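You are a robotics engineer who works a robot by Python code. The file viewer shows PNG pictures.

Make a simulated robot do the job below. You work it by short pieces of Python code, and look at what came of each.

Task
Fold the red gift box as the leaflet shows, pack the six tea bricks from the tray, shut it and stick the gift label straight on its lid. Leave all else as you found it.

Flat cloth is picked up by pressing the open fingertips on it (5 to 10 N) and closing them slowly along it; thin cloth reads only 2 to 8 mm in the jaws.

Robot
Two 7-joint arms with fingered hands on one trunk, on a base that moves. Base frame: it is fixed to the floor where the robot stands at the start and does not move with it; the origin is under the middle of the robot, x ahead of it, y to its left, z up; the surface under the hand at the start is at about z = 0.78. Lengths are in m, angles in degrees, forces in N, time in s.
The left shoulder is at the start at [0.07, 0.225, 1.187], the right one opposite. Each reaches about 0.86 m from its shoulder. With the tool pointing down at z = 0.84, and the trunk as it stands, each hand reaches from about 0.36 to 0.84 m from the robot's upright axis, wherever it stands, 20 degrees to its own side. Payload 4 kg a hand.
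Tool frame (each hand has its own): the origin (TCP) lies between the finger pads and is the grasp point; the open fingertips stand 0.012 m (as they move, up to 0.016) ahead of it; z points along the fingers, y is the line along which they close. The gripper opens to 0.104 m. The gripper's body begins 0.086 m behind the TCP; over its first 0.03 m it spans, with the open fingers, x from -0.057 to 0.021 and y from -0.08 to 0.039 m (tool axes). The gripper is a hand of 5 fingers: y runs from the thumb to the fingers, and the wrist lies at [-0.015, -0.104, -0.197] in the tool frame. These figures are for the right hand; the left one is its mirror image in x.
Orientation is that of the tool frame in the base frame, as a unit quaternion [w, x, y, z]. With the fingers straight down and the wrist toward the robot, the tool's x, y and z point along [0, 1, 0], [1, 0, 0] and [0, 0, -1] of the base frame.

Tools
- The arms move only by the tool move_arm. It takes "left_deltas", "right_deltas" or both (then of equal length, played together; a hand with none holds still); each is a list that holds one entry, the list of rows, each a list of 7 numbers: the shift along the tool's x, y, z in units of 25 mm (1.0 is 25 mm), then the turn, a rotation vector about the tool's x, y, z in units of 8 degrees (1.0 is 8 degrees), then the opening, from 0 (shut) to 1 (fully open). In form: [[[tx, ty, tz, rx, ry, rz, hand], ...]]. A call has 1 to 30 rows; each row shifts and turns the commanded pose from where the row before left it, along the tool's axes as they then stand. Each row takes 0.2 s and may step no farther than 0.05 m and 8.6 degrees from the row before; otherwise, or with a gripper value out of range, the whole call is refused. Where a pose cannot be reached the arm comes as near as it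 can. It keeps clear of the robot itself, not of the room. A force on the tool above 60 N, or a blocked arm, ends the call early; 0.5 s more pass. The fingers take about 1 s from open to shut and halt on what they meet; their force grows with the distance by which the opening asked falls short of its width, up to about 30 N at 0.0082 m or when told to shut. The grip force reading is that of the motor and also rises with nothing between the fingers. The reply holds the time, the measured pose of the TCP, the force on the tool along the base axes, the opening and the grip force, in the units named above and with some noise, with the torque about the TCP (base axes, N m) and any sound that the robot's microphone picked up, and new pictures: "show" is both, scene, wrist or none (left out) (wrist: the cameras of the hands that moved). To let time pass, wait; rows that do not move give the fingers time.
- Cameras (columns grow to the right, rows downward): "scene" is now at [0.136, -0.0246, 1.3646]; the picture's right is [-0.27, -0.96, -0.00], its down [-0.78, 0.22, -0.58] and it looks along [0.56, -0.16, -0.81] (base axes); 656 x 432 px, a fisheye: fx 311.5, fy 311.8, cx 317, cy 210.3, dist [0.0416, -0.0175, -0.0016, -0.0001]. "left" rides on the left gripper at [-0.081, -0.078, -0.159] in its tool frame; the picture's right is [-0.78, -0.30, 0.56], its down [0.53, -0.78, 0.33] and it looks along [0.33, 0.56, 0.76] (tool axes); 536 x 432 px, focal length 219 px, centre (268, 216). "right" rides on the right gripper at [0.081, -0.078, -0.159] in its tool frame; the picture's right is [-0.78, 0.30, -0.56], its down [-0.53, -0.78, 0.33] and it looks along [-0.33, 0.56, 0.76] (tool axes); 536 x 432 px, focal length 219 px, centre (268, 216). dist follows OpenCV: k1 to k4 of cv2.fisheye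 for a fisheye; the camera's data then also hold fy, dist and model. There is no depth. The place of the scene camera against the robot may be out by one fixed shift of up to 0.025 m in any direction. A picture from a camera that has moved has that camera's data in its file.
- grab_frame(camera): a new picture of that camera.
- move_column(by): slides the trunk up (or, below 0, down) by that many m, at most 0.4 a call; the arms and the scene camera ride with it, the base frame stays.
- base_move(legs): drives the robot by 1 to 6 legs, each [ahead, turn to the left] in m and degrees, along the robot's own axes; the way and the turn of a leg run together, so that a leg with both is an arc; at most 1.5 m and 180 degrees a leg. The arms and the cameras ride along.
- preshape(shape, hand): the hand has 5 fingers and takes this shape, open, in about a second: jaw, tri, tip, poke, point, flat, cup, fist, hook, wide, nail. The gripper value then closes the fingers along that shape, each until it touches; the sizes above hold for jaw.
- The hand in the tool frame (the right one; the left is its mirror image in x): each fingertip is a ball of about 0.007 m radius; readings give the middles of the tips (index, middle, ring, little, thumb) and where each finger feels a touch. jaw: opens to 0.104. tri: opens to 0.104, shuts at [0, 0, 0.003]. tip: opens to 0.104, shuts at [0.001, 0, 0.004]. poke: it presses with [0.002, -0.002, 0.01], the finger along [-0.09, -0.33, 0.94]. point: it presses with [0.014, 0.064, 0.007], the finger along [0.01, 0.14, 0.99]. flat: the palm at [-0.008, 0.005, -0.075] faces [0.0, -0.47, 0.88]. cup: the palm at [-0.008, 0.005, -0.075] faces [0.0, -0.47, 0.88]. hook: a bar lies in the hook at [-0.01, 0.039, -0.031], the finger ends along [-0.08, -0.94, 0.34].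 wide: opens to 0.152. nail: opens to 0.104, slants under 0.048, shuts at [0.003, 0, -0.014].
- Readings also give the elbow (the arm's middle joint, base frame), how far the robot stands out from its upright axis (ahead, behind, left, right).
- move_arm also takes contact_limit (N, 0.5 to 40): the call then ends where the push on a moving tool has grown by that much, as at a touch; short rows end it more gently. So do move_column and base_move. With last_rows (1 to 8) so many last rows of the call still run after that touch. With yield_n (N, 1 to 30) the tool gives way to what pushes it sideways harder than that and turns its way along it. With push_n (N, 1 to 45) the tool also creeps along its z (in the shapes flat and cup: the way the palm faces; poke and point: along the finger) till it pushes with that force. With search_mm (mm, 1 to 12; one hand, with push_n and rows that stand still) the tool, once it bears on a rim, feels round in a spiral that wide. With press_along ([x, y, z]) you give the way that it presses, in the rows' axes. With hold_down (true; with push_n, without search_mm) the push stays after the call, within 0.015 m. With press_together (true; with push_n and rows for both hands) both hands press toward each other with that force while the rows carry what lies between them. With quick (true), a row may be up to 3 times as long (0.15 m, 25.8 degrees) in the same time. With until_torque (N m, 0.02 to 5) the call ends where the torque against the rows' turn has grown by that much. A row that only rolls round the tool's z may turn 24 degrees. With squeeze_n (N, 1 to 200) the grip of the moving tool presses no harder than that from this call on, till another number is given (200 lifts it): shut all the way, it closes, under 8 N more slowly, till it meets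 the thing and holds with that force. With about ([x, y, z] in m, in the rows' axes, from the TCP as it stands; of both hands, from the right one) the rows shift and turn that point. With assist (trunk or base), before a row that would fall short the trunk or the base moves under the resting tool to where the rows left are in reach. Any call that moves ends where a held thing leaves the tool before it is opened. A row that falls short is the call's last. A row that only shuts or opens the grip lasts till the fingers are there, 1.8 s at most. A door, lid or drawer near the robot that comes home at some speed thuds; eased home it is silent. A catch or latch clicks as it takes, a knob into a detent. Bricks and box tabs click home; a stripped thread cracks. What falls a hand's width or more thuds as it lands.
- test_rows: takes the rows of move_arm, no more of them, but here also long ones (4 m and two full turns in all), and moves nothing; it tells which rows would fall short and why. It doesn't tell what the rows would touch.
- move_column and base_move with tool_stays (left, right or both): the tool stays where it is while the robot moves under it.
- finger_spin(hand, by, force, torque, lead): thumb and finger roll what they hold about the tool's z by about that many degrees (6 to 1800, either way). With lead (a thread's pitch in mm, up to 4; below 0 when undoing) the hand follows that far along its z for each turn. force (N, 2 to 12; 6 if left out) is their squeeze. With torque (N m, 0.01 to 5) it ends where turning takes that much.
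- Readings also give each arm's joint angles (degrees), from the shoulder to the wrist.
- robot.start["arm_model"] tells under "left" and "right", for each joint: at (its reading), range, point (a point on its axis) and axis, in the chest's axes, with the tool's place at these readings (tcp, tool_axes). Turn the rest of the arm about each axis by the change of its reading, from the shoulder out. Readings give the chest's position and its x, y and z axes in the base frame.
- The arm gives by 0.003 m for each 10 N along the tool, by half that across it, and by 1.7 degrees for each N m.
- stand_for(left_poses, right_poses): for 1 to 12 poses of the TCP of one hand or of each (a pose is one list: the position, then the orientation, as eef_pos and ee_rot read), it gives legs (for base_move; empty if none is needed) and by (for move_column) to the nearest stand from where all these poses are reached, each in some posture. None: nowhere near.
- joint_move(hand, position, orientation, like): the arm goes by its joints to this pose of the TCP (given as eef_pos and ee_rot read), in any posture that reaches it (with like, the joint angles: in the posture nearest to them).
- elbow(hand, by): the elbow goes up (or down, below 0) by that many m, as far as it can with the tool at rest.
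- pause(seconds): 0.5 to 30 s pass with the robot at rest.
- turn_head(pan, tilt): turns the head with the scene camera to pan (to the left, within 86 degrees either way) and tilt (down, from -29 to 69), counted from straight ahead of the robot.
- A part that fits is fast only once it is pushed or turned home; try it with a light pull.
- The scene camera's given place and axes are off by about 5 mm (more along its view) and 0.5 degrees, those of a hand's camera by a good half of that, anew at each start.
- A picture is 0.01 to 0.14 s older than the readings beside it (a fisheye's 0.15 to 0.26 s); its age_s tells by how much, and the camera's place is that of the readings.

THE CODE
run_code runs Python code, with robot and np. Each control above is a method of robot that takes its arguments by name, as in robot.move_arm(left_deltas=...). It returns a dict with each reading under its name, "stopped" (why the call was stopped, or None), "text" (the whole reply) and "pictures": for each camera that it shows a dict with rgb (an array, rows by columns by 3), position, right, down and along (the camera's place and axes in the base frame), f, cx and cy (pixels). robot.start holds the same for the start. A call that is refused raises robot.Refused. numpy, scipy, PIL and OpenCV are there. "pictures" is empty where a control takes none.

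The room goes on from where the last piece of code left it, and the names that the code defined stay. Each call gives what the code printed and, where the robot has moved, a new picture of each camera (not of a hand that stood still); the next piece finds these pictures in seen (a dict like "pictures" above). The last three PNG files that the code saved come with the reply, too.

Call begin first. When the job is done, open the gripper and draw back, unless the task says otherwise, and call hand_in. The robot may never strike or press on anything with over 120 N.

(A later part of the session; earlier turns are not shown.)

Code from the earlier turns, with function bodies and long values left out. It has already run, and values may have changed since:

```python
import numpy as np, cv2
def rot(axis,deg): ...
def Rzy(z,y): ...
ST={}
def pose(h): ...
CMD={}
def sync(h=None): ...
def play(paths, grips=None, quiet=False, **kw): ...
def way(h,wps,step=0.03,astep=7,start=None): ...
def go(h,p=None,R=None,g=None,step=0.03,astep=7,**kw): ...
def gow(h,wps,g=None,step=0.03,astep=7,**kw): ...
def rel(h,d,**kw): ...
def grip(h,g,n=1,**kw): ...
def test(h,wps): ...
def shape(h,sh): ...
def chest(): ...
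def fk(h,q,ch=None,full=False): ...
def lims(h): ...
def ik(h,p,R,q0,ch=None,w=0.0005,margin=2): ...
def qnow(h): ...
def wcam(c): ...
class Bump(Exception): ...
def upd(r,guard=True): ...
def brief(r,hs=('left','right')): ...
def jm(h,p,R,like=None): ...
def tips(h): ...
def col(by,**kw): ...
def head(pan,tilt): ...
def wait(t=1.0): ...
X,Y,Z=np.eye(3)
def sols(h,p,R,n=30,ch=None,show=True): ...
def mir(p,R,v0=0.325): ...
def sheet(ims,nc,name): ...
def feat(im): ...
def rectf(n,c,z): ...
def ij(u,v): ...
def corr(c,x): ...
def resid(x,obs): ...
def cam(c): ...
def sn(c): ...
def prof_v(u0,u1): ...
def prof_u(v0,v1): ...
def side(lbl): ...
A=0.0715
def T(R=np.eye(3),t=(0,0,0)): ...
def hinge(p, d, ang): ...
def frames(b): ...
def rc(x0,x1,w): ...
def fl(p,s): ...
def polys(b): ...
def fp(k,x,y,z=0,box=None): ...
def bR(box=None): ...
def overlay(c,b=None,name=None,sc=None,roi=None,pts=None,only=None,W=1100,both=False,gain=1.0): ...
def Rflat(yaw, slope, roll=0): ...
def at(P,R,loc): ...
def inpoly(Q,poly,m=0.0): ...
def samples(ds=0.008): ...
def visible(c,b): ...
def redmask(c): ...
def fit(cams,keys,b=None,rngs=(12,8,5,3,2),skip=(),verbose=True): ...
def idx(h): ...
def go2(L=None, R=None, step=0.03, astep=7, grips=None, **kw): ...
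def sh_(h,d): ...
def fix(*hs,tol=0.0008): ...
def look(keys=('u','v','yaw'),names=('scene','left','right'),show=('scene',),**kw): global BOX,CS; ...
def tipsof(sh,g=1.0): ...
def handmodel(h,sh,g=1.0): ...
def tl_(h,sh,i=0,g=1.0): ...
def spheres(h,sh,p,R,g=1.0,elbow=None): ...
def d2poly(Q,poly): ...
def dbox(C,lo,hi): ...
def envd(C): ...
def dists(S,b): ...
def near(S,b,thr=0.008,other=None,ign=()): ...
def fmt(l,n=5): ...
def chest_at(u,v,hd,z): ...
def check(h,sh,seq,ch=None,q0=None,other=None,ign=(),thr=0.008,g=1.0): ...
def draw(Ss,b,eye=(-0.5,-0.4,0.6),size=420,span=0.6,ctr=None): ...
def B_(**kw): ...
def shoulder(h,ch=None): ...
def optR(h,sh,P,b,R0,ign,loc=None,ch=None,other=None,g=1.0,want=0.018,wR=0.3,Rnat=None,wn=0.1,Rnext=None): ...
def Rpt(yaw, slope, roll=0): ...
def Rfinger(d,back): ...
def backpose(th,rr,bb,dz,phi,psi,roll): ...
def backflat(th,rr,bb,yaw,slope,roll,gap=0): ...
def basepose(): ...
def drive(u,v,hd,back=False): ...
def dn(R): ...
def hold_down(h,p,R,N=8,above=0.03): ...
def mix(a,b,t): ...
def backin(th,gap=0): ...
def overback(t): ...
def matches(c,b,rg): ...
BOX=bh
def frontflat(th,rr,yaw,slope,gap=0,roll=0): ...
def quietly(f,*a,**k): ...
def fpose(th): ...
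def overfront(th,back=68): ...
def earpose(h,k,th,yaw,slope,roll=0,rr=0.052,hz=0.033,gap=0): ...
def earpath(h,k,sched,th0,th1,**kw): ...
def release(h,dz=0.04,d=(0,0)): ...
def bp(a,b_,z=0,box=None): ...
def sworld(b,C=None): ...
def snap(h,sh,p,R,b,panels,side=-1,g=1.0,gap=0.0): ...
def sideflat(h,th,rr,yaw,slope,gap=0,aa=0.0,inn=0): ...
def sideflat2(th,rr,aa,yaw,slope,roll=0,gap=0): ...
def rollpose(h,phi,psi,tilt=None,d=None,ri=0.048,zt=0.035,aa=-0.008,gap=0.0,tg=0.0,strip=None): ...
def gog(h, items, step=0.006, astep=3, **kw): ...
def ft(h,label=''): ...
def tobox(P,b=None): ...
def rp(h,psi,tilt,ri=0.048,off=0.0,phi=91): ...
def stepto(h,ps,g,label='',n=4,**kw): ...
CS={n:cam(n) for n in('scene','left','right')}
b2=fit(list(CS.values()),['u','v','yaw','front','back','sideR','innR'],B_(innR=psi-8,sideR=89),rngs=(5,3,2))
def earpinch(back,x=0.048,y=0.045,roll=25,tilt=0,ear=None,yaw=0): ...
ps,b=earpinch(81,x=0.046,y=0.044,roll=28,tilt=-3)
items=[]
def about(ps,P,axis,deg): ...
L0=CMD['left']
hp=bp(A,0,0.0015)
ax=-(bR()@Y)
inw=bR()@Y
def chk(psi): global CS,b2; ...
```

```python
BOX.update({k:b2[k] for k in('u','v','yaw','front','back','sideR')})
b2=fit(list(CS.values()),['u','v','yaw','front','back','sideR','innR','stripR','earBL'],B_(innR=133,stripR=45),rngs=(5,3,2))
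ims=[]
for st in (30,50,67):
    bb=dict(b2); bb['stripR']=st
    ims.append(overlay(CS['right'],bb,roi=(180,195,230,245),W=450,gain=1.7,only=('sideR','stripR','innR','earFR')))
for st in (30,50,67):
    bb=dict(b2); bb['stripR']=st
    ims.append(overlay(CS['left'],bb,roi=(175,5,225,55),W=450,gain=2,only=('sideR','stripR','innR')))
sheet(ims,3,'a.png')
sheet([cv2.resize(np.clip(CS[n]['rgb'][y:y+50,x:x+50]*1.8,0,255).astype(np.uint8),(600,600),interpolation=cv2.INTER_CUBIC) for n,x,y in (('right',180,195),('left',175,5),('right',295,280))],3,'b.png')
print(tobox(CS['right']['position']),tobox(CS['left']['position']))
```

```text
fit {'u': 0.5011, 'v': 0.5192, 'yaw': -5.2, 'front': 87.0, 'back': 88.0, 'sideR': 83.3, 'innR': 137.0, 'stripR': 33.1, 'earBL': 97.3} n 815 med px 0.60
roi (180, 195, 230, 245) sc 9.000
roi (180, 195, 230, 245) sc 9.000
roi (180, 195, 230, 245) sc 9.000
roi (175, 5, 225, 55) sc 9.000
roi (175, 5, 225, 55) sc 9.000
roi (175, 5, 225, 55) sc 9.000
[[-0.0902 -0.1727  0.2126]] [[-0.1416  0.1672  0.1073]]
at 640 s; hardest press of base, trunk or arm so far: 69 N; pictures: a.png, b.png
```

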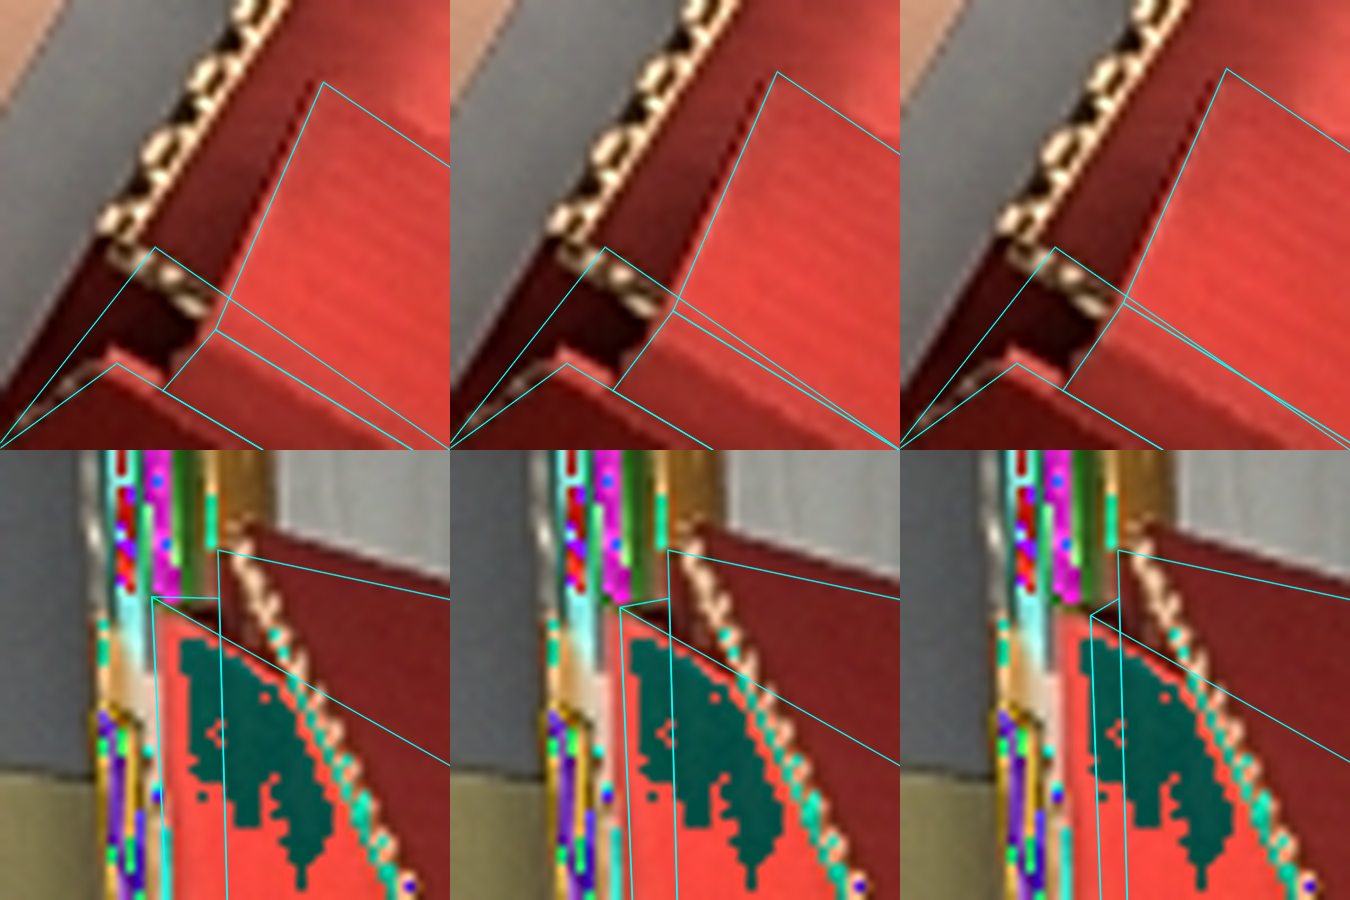

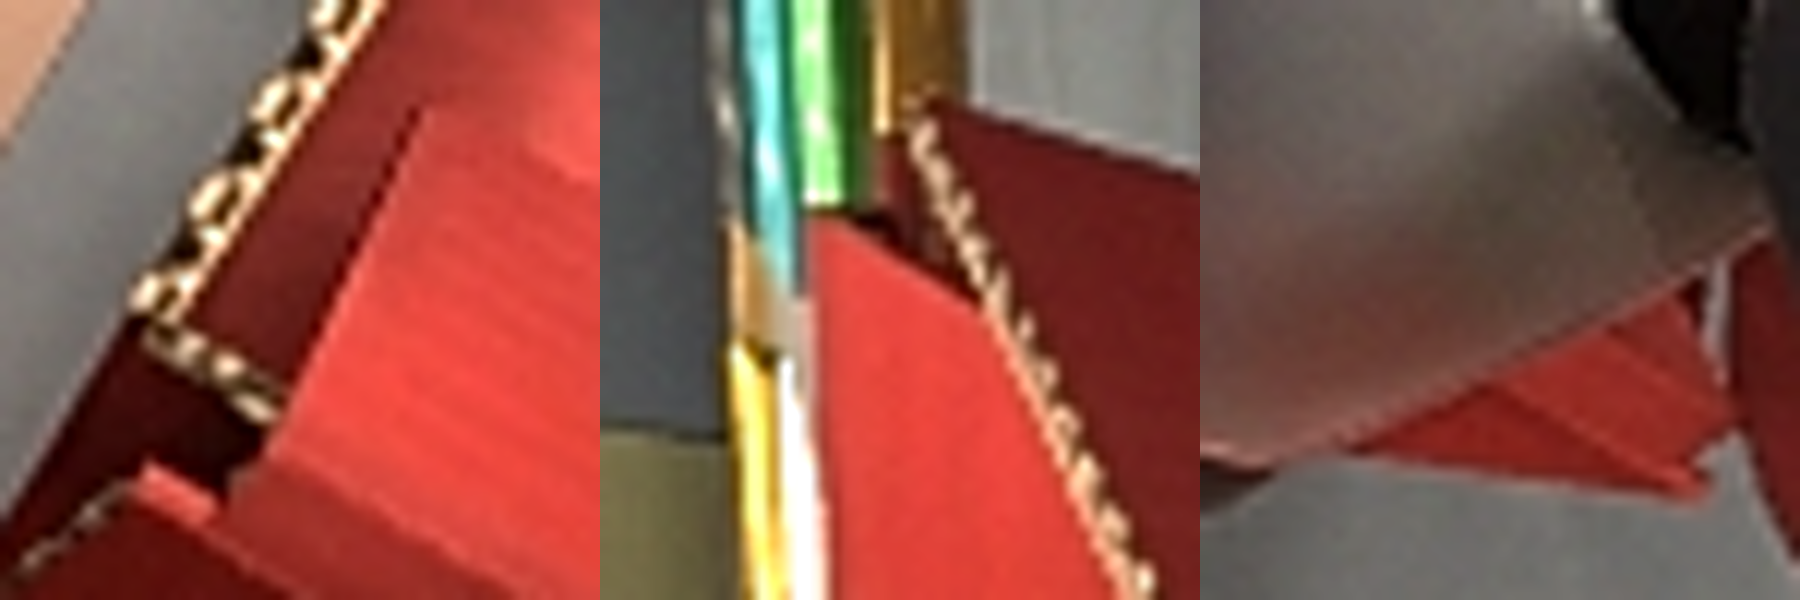

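```python
BOX.update({k:b2[k] for k in('u','v','yaw','front','back','sideR','innR','earBL')})
pR,RR=pose('right'); pL,RL=CMD['left']
stepto('right',(pR+[0,0,0.001],CMD['right'][1]),0.40,'unload',n=3)
d=np.array([0.008,-0.06,0.0])
go2((pL+d+[0,0.004,0.0005],RL),(CMD['right'][0]+d,CMD['right'][1]),step=0.004); ft('left'); ft('right')
BOX['u']+=d[0]; BOX['v']+=d[1]
look(keys=('u','v','yaw','back','earBL','innR','sideR','lid'),show=('scene','right'),rngs=(8,5,3,2),b=B_(stripR=33))
```

```text
unload F [-0.8 -0.7  1.1] M [ 0.08 -0.03 -0.01] line pt(box) [ 0.0115 -0.0574  0.084 ] tcp(box) [-0.0023 -0.0913  0.0494] op 0.0426 0.0 touch [None, [-0.0099, 0.0269, 0.0118], None, None, [0.0004, -0.0247, 0.0033]]
   tips [ 0.0084 -0.0631  0.0459 -0.0022 -0.1219  0.0464] other [0.2 1.7 0.5]
t=644.7 | L p=[0.5405 0.557  0.827 ] F=[ 0.3 -0.8  0.2] op=0.0001 err=[1.5 2.1 3.5] 0.5deg | R p=[0.4966 0.368  0.8301] F=[-0.4  1.5  2.8] op=0.0418 err=[-0.3  0.8  0. ] 0.2deg
   > left_touch: [[-0.0059, 0.0016, 0.0053], [0.009, 0.001, 0.0038], [0.0275, -0.001, 0.0], -, [0.0002, -0.0007, 0.003]]
   > right_touch: [[0.0054, 0.0241, 0.0091], [-0.0105, 0.0278, 0.0116], -, -, [-0.0001, -0.0215, 0.0021]]
 F [ 0.3 -0.8  0.2] M [-0.01  0.01 -0.04] line pt(box) [0.0722 0.0568 0.0367] tcp(box) [0.0357 0.0412 0.046 ] op 0.0001 20.5 touch [[-0.0059, 0.0016, 0.0053], [0.009, 0.001, 0.0038], [0.0275, -0.001, 0.0], None, [0.0002, -0.0007, 0.003]]
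 F [-0.4  1.5  2.8] M [ 0.1  -0.06  0.02] line pt(box) [ 0.0252 -0.1224  0.0368] tcp(box) [ 0.0093 -0.151   0.0491] op 0.0418 0.1 touch [[0.0054, 0.0241, 0.0091], [-0.0105, 0.0278, 0.0116], None, None, [-0.0001, -0.0215, 0.0021]]
fit {'u': 0.5095, 'v': 0.4609, 'yaw': -5.4, 'back': 90.7, 'earBL': 97.1, 'innR': 137.5, 'sideR': 83.3, 'lid': -2.5} n 814 med px 0.60
roi (218, 124, 440, 312) sc 4.955
roi (154, 18, 536, 432) sc 2.657
at 645 s; hardest press of base, trunk or arm so far: 69 N; pictures: scene, right, left, a.png, b.png
```

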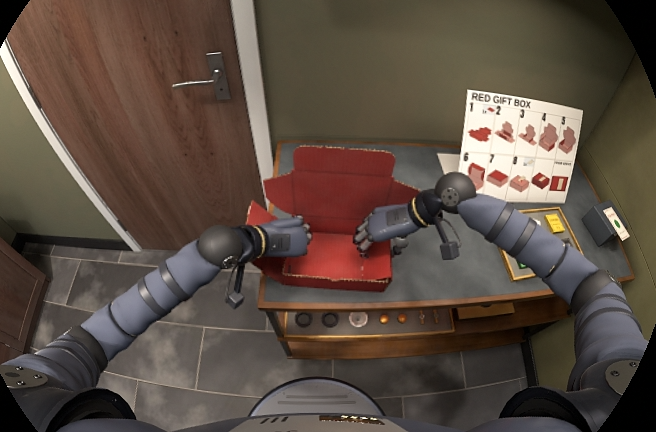

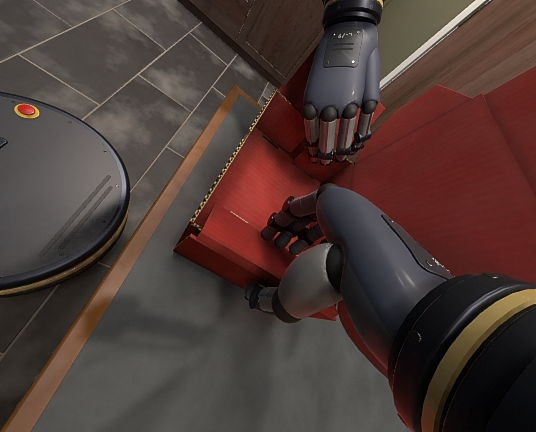

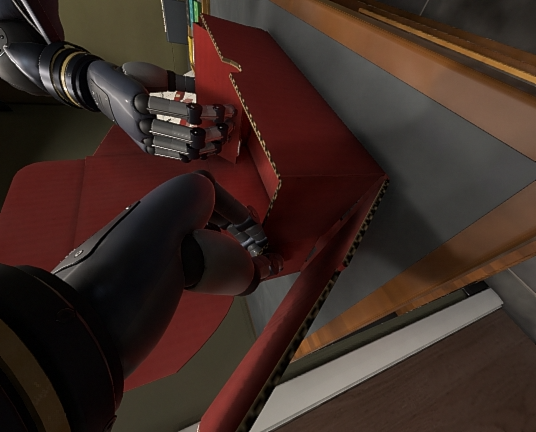

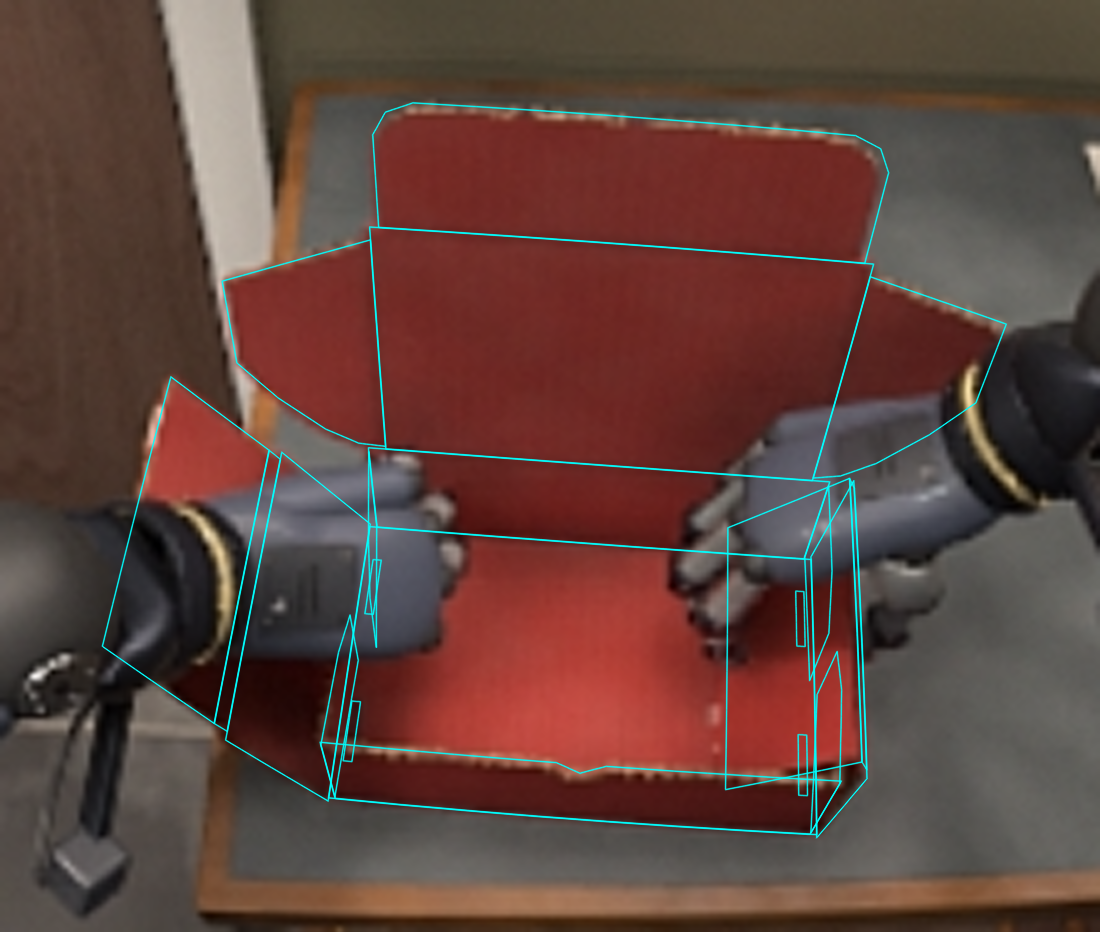

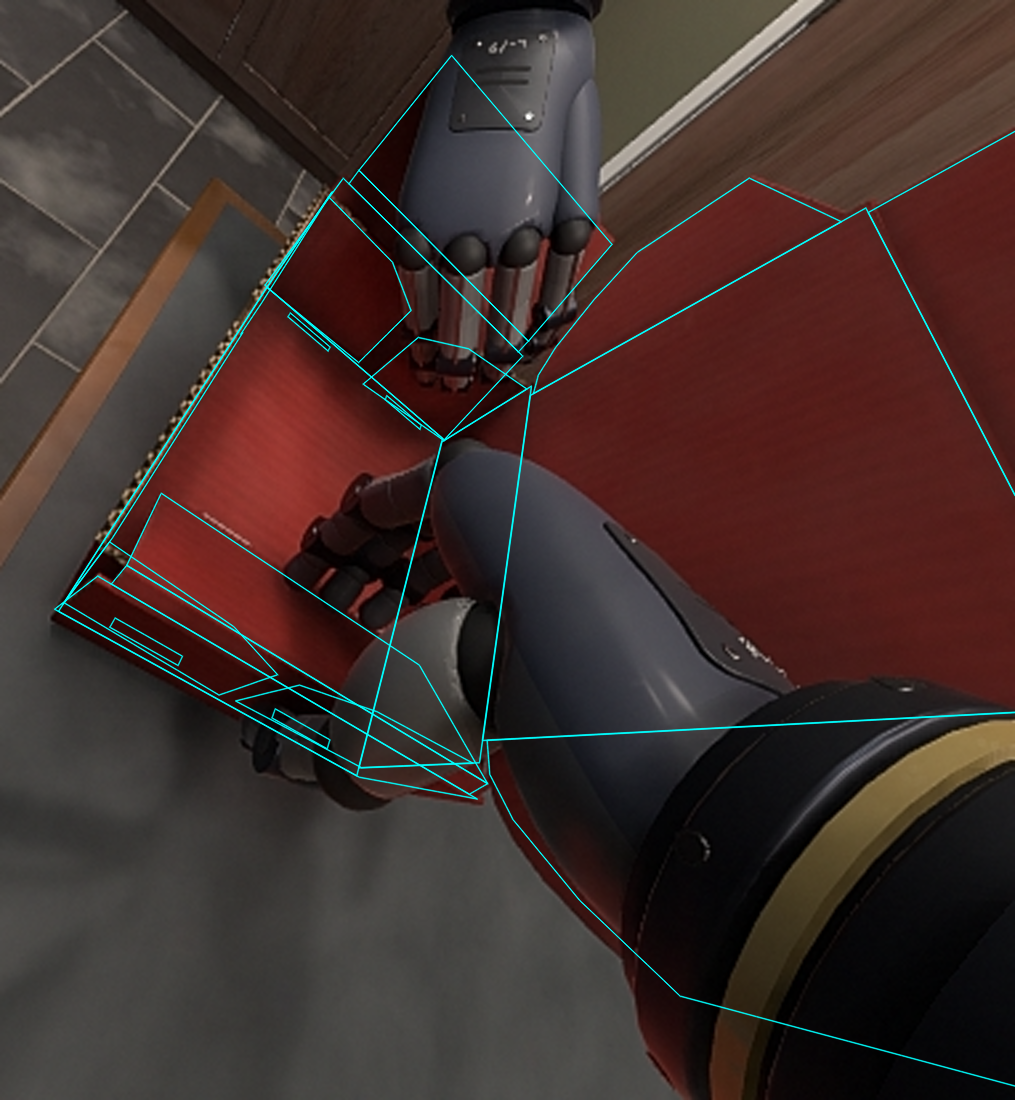

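```python
pL,RL=CMD['left']
for dz in (0.002,0.004,0.006,0.008,0.010):
    stepto('left',(pL+[0,0.001,-dz],RL),0.0,'down %.3f'%dz,n=3,squeeze_n=30)
    if ST['left_force'][2]>12.5: break
inw=bR()@Y
BOX.pop('stripR',None)
for psi,t,d in ((112,6,-0.004),(112,6,0.0),(112,6,0.002),(112,6,0.004)):
    (p,R),g=rp('right',psi,t,off=0.0,ri=0.048); stepto('right',(p+inw*d,R),g,'psi %d g %.4f'%(psi,g*0.104),n=3)
    if ST['right_force'][1]<-4: break
look(keys=('u','v','yaw','back','earBL','innR','sideR','stripR'),show=('right',),rngs=(8,5,3,2),b=B_(stripR=33,sideR=88,innR=118))
```

```text
down 0.002 F [ 0.6 -0.4  2.8] M [-0.05  0.01 -0.01] line pt(box) [0.021  0.0809 0.0437] tcp(box) [0.0212 0.0982 0.0455] op 0.0001 29.8 touch [[-0.0064, 0.0017, 0.004], [0.0101, 0.0008, 0.0046], [0.027, 0.0001, 0.0002], None, [-0.0001, -0.0026, 0.0029]]
   tips [0.0322 0.0925 0.0503 0.0222 0.1047 0.0435] other [-0.2  0.9  3.6]
down 0.004 F [-0.6 -0.5  5.2] M [-0.05 -0.03  0.03] line pt(box) [0.0281 0.0893 0.0453] tcp(box) [0.0213 0.098  0.0454] op 0.0001 29.7 touch [[-0.0059, 0.0024, 0.0044], [0.0116, 0.001, 0.0042], [0.0275, 0.0, 0.0004], None, [-0.0002, -0.0016, 0.0024]]
   tips [0.0323 0.0923 0.0502 0.0223 0.1045 0.0434] other [1.2 1.2 2.3]
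down 0.006 F [-2.6  1.2  8.3] M [-0.02 -0.03  0.02] line pt(box) [0.0247 0.0962 0.0464] tcp(box) [0.0214 0.0979 0.0451] op 0.0001 30.0 touch [[-0.0061, 0.0023, 0.0045], [0.0111, 0.0017, 0.0029], [0.027, -0.0003, -0.0002], None, [0.001, -0.0015, 0.0029]]
   tips [0.0323 0.0922 0.0499 0.0224 0.1043 0.0431] other [1.2 1.1 2.8]
down 0.008 F [-1.5  0.4 12. ] M [-0.07 -0.04  0.01] line pt(box) [0.0248 0.0918 0.0456] tcp(box) [0.021  0.0973 0.045 ] op 0.0001 30.5 touch [[-0.0064, 0.0016, 0.0051], [0.0107, 0.0012, 0.0025], [0.0276, -0.0009, -0.0002], None, [0.0012, -0.0025, 0.0033]]
   tips [0.032  0.0916 0.0498 0.0221 0.1037 0.043 ] other [2.9 1.4 2.4]
down 0.010 F [-2.2  0.7 15.5] M [-0.04 -0.03  0.  ] line pt(box) [0.0233 0.0945 0.0451] tcp(box) [0.021  0.097  0.0447] op 0.0001 29.6 touch [[-0.0057, 0.0015, 0.0051], [0.0111, 0.0022, 0.0031], [0.0281, -0.0011, -0.0002], None, [0.0008, -0.0019, 0.0027]]
   tips [0.032  0.0913 0.0496 0.0221 0.1034 0.0427] other [2.  0.3 3.5]
psi 112 g 0.0508 F [-0.7 -1.6 -1.2] M [ 0.03 -0.    0.  ] line pt(box) [-0.0071 -0.0973  0.0719] tcp(box) [-0.0073 -0.0891  0.0604] op 0.0512 0.0 touch [None, None, None, None, [-0.0006, -0.0281, 0.0026]]
   tips [ 0.003  -0.0571  0.0601 -0.0073 -0.1237  0.0539] other [-2.8  1.1 15.4]
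psi 112 g 0.0508 F [-0.7 -5.1  0.5] M [-0.03 -0.01 -0.04] line pt(box) [-0.0007 -0.0863  0.0567] tcp(box) [-0.0085 -0.0854  0.062 ] op 0.0528 0.0 touch [None, None, None, None, [-0.0003, -0.0299, 0.0029]]
   tips [ 0.0017 -0.0534  0.0616 -0.0082 -0.1211  0.0553] other [-2.5  1.  14.5]
fit {'u': 0.5087, 'v': 0.4605, 'yaw': -5.4, 'back': 91.8, 'earBL': 98.3, 'innR': 128.8, 'sideR': 89.3, 'stripR': -25.3} n 787 med px 0.55
roi (148, 46, 536, 425) sc 2.835
at 652 s; hardest press of base, trunk or arm so far: 69 N; pictures: scene, right, a.png
```

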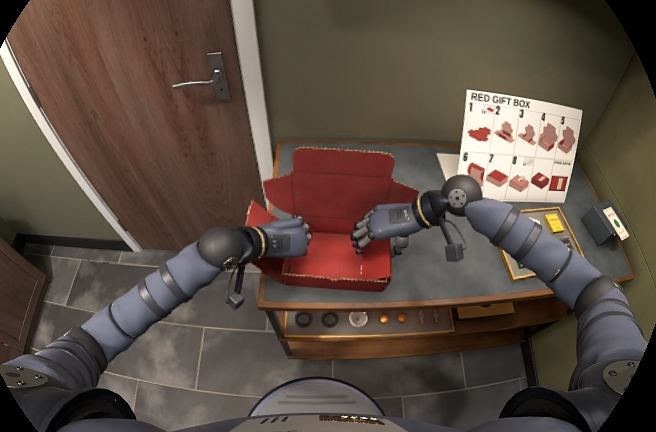

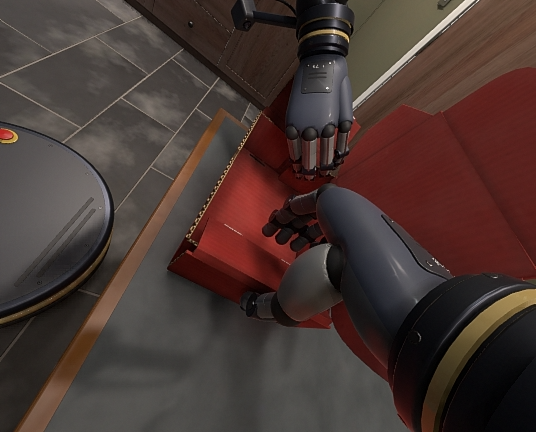

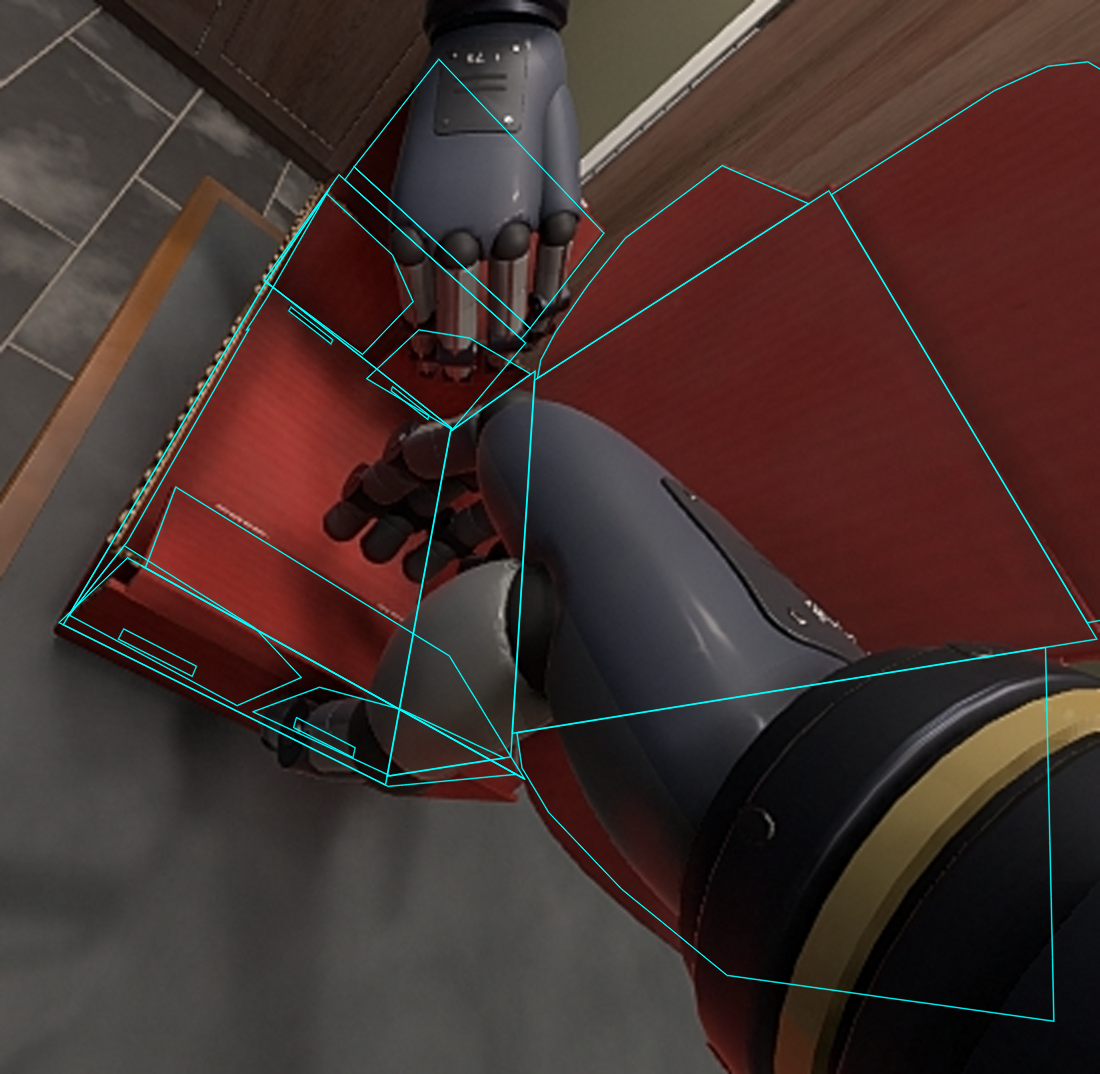

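```python
BOX.update(sideR=84,innR=135,stripR=33)
(p,R),g=rp('right',118,6,off=0.0,ri=0.048); stepto('right',(p-inw*0.003,R),g,'ease',n=2)
pm,_=pose('left'); hp=bp(A,0,0.0015); ax=-(bR()@Y)
L1=(pm+[0,0.004,0],RL)
stepto('left',about(L1,hp,ax,-3),0.0,'back 88',n=4)
look(keys=('u','v','yaw','back','earBL','innR','sideR'),show=('right','left'),rngs=(5,3,2),b=B_(back=88))
```

```text
ease F [-0.5  0.3  0. ] M [0.03 0.02 0.04] line pt(box) [ 0.0226 -0.0242  0.0088] tcp(box) [-0.0074 -0.0882  0.0588] op 0.0462 0.1 touch [None, None, None, None, [-0.0003, -0.0299, 0.0029]]
   tips [ 0.003  -0.0569  0.0571 -0.0073 -0.1198  0.0528] other [-0.7  3.1 15.6]
back 88 F [-0.6  0.2  0.4] M [ 0.03  0.04 -0.04] line pt(box) [-0.0151  0.0805 -0.0033] tcp(box) [0.0273 0.1044 0.0507] op 0.0001 30.0 touch [[-0.0066, 0.0018, 0.0045], [0.0098, 0.0011, 0.003], [0.0274, -0.0012, 0.0018], None, [0.0001, -0.0015, 0.0029]]
   tips [0.0382 0.0992 0.0544 0.0285 0.1112 0.0484] other [-0.8 -0.   0.6]
fit {'u': 0.5088, 'v': 0.4664, 'yaw': -6.2, 'back': 88.1, 'earBL': 96.3, 'innR': 130.2, 'sideR': 80.8} n 846 med px 0.60
roi (150, 43, 536, 410) sc 2.850
roi (0, 0, 422, 432) sc 2.546
at 655 s; hardest press of base, trunk or arm so far: 69 N; pictures: scene, right, left, a.png, b.png
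```

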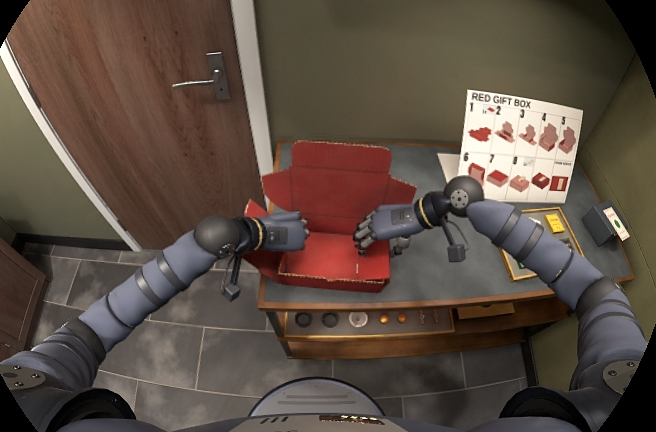

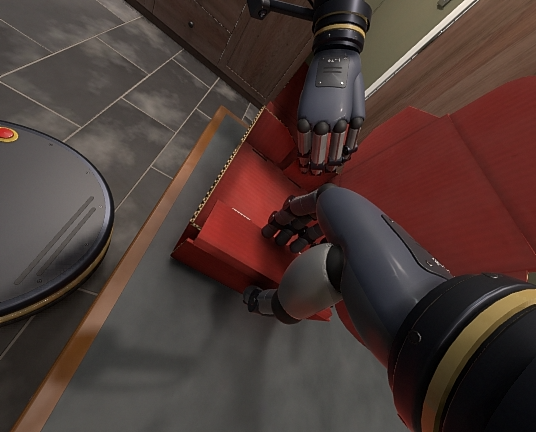

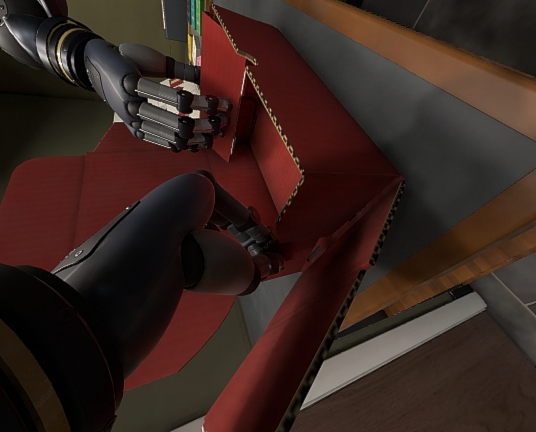

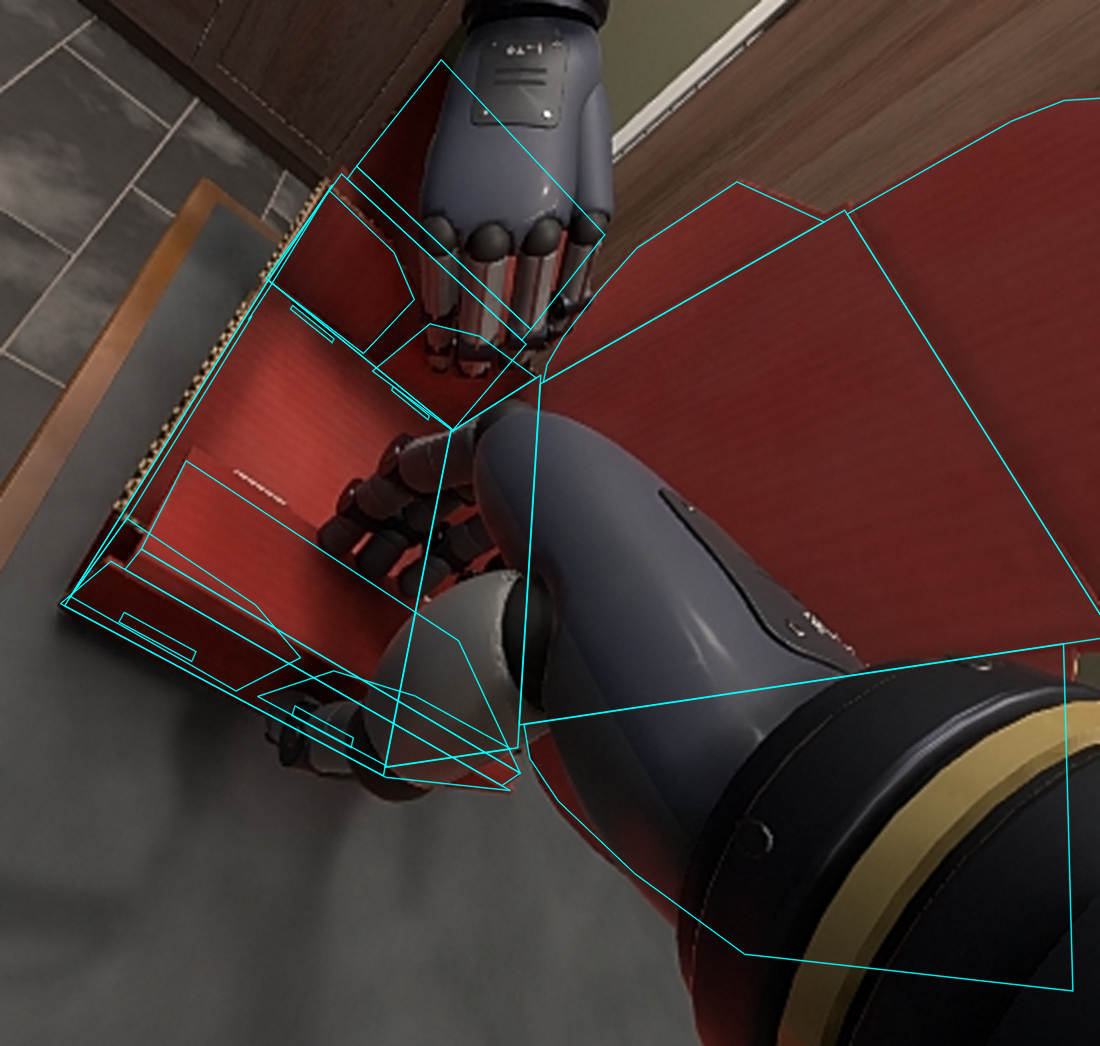

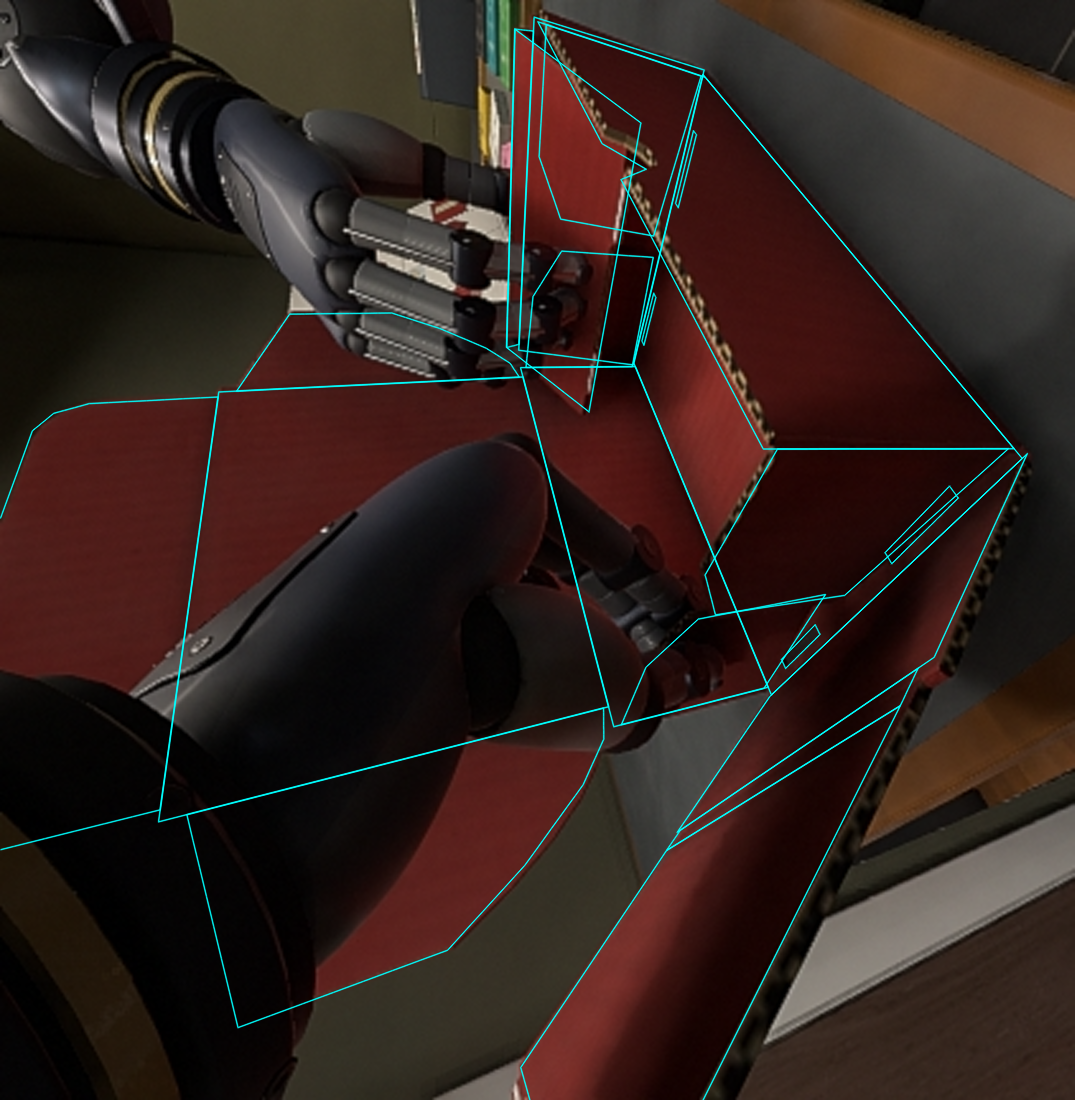

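```python
pm,Rm=CMD['left']
stepto('left',(pm+[0,0.003,0],Rm),0.0,'ear out',n=2)
grip('left',0.22,n=2,squeeze_n=200); ft('left')
look(keys=('u','v','yaw','back','earBL','innR','sideR','lid'),show=('right',),rngs=(8,5,3,2))
wait(2)
look(keys=('u','v','yaw','back','earBL','innR','sideR','lid'),show=('scene',),rngs=(8,5,3,2))
```

```text
ear out F [-0.5 -1.6 -1. ] M [ 0.03  0.06 -0.05] line pt(box) [0.0634 0.0928 0.0539] tcp(box) [0.0256 0.1026 0.051 ] op 0.0001 29.5 touch [[-0.006, 0.0019, 0.005], [0.0093, 0.001, 0.0042], [0.0255, 0.0, 0.0008], None, [-0.0003, -0.0028, 0.0027]]
   tips [0.0366 0.0976 0.0547 0.0267 0.1094 0.0487] other [-0.2  0.8  1.5]
t=657.5 | L p=[0.5454 0.5657 0.8322] F=[0.2 0.9 0.8] op=0.0229 err=[2.4 2.6 4.4] 0.7deg
   > right_touch: [-, [-0.012, 0.0296, 0.0122], -, -, -]
 F [0.2 0.9 0.8] M [ 0.01 -0.02 -0.01] line pt(box) [0.028  0.1124 0.0401] tcp(box) [0.0257 0.1027 0.0512] op 0.0229 0.0 touch [[-0.006, 0.0019, 0.005], [0.0093, 0.001, 0.0042], [0.0255, 0.0, 0.0008], None, [-0.0003, -0.0028, 0.0027]]
fit {'u': 0.509, 'v': 0.4684, 'yaw': -5.7, 'back': 84.2, 'earBL': 98.6, 'innR': 128.7, 'sideR': 80.2, 'lid': 0.7} n 861 med px 0.69
roi (152, 42, 536, 407) sc 2.865
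t=659.5 | L p=[0.5455 0.5658 0.8321] F=[-1.1 -0.4  0.6] op=0.0229 err=[2.5 2.7 4.3] 0.7deg | R p=[0.4941 0.3733 0.8403] F=[ 0.7 -0.6  1. ] op=0.0464 err=[1.8 1.7 0.2] 0.2deg
   > right_touch: [-, [-0.0121, 0.0301, 0.0118], -, -, -]
fit {'u': 0.509, 'v': 0.4684, 'yaw': -5.7, 'back': 84.9, 'earBL': 100.4, 'innR': 127.9, 'sideR': 80.1, 'lid': -0.4} n 872 med px 0.72
roi (214, 117, 436, 313) sc 4.955
at 660 s; hardest press of base, trunk or arm so far: 69 N; pictures: scene, left, a.png
```

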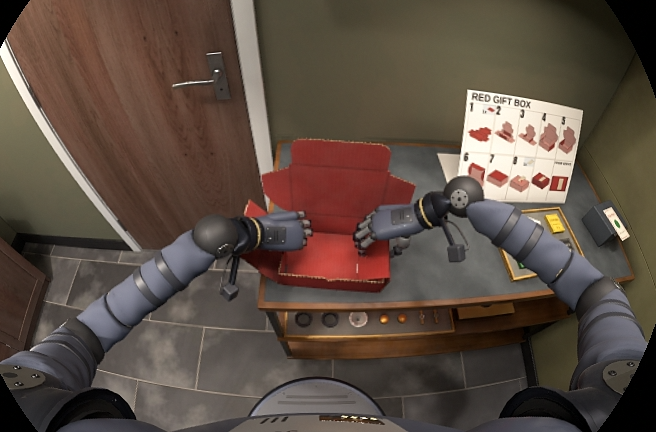

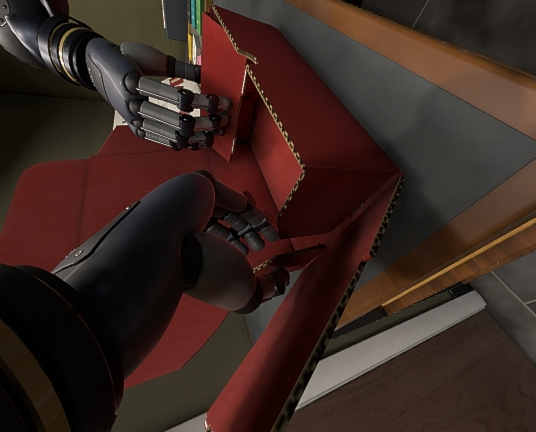

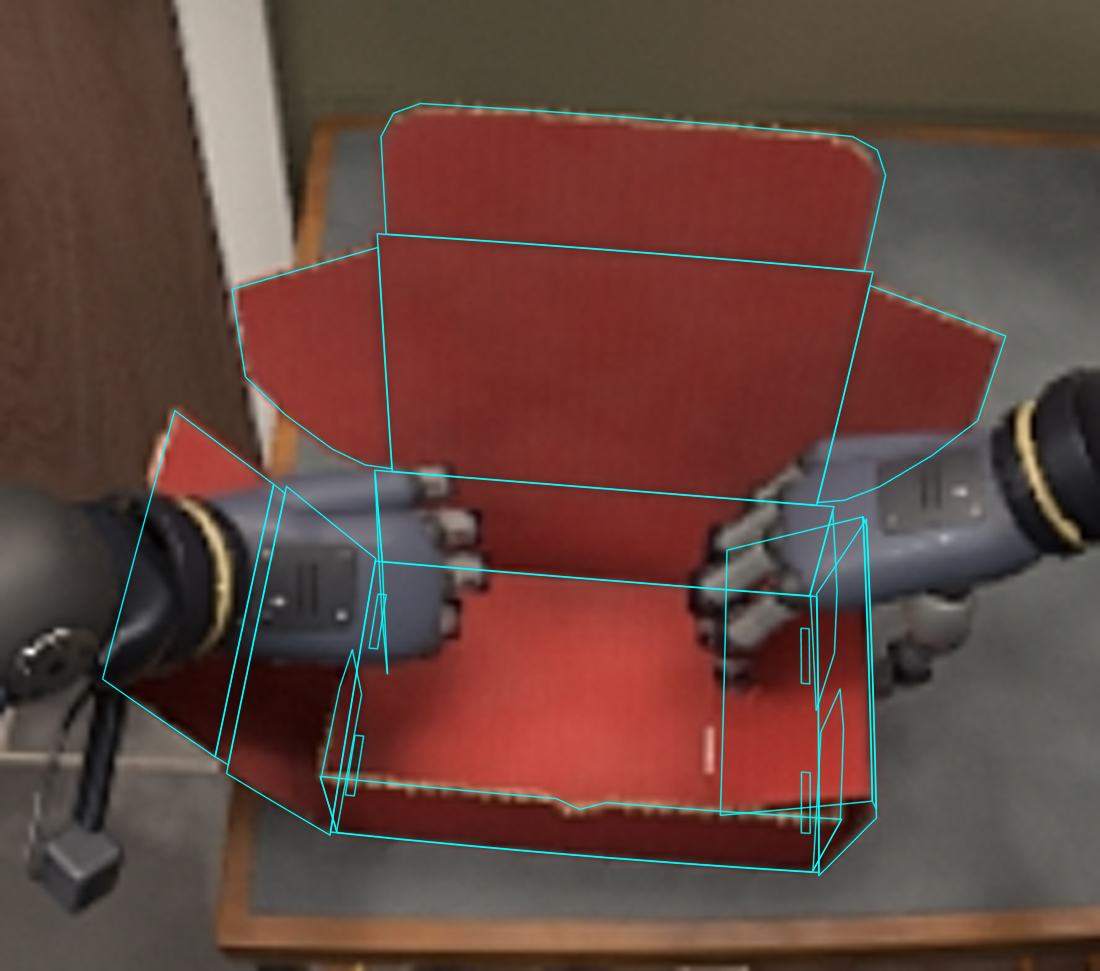

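```python
sync('left'); pm,Rm=CMD['left']
go('left',pm-Rm[:,2]*0.05,step=0.01); sync('left')
Rh=bR()@Rzy(-Z,-Y)
SR=spheres('right','jaw',*pose('right'),0.45)
for bb in (0.035,0.045):
  for aa in (-0.01,):
    P=bp(aa,bb,0.013); q,e,a=ik('left',P,Rh,qnow('left')); print(aa,bb,round(e),np.round(q),fmt(near(spheres('left','jaw',P,Rh,0.3,fk('left',q,None,True)[2][3]),B_(back=90),0.015,SR,ign=(('base',''),('table',''))),6))
P=bp(-0.01,0.04,0.013)
gow('left',[(CMD['left'][0]+[0,0,0.01],None),(P+[0,0,0.085],Rh)],g=0.3,step=0.015)
hold_down('left',P,Rh,N=18); ft('left')
look(keys=('u','v','yaw','back','earBL','innR','sideR','lid'),show=('right',),rngs=(8,5,3,2))
```

```text
t=661.0 | L p=[0.5132 0.5645 0.8696] F=[ 0.2  0.3 -0.5] op=0.0229 err=[-0.4 -1.2 -1. ] 0.1deg
   > right_touch: [-, [-0.0119, 0.0287, 0.0108], -, -, -]
-0.01 0.035 0 [ 33.  17. -47.  88.  65. -76. -53.] 
-0.01 0.045 0 [ 34.  19. -47.  88.  66. -76. -54.] earFL/thumb1:8 earFL/thumb2:9 earBL/thumb2:11 earBL/thumb3:12 earBL/thumb1:13
t=662.8 | L p=[0.504  0.5067 0.8801] F=[ 0.   0.2 -0.6] op=0.0304 err=[ 1.  -2.4 -0.4] 0.3deg
t=663.6 | L p=[0.5025 0.5086 0.824 ] F=[ 0.6 -0.  -0.7] op=0.0304 err=[-0.5 -0.5 -1.5] 0.2deg
   > right_touch: [-, [-0.0121, 0.0285, 0.0125], -, -, -]
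t=664.1 | L p=[0.5046 0.5081 0.826 ] F=[0.3 0.2 0.9] op=0.0304 err=[ 1.6 -1.   0.5] 0.2deg
   > right_touch: [-, [-0.0119, 0.0283, 0.0116], -, -, -]
t=667.7 | L p=[0.5048 0.5081 0.7945] F=[-0.8  2.5 17.3] op=0.0309 err=[ 1.8 -1.1 -9. ] 0.2deg
   > left_touch: [[-0.0091, 0.0234, 0.0121], -, -, -, [-0.0058, -0.0274, 0.0121]]
   > right_touch: [-, [-0.0105, 0.0296, 0.0124], -, -, [-0.0002, -0.0241, 0.0028]]
 F [-0.8  2.5 17.3] M [0.23 0.09 0.06] line pt(box) [-0.0141  0.052   0.0114] tcp(box) [-0.0081  0.0391  0.0135] op 0.0309 0.0 touch [[-0.0091, 0.0234, 0.0121], None, None, None, [-0.0058, -0.0274, 0.0121]]
fit {'u': 0.5088, 'v': 0.4666, 'yaw': -5.3, 'back': 83.4, 'earBL': 98.7, 'innR': 128.8, 'sideR': 80.3, 'lid': 1.9} n 733 med px 0.72
roi (153, 42, 536, 411) sc 2.872
at 668 s; hardest press of base, trunk or arm so far: 69 N; pictures: scene, left, a.png
```

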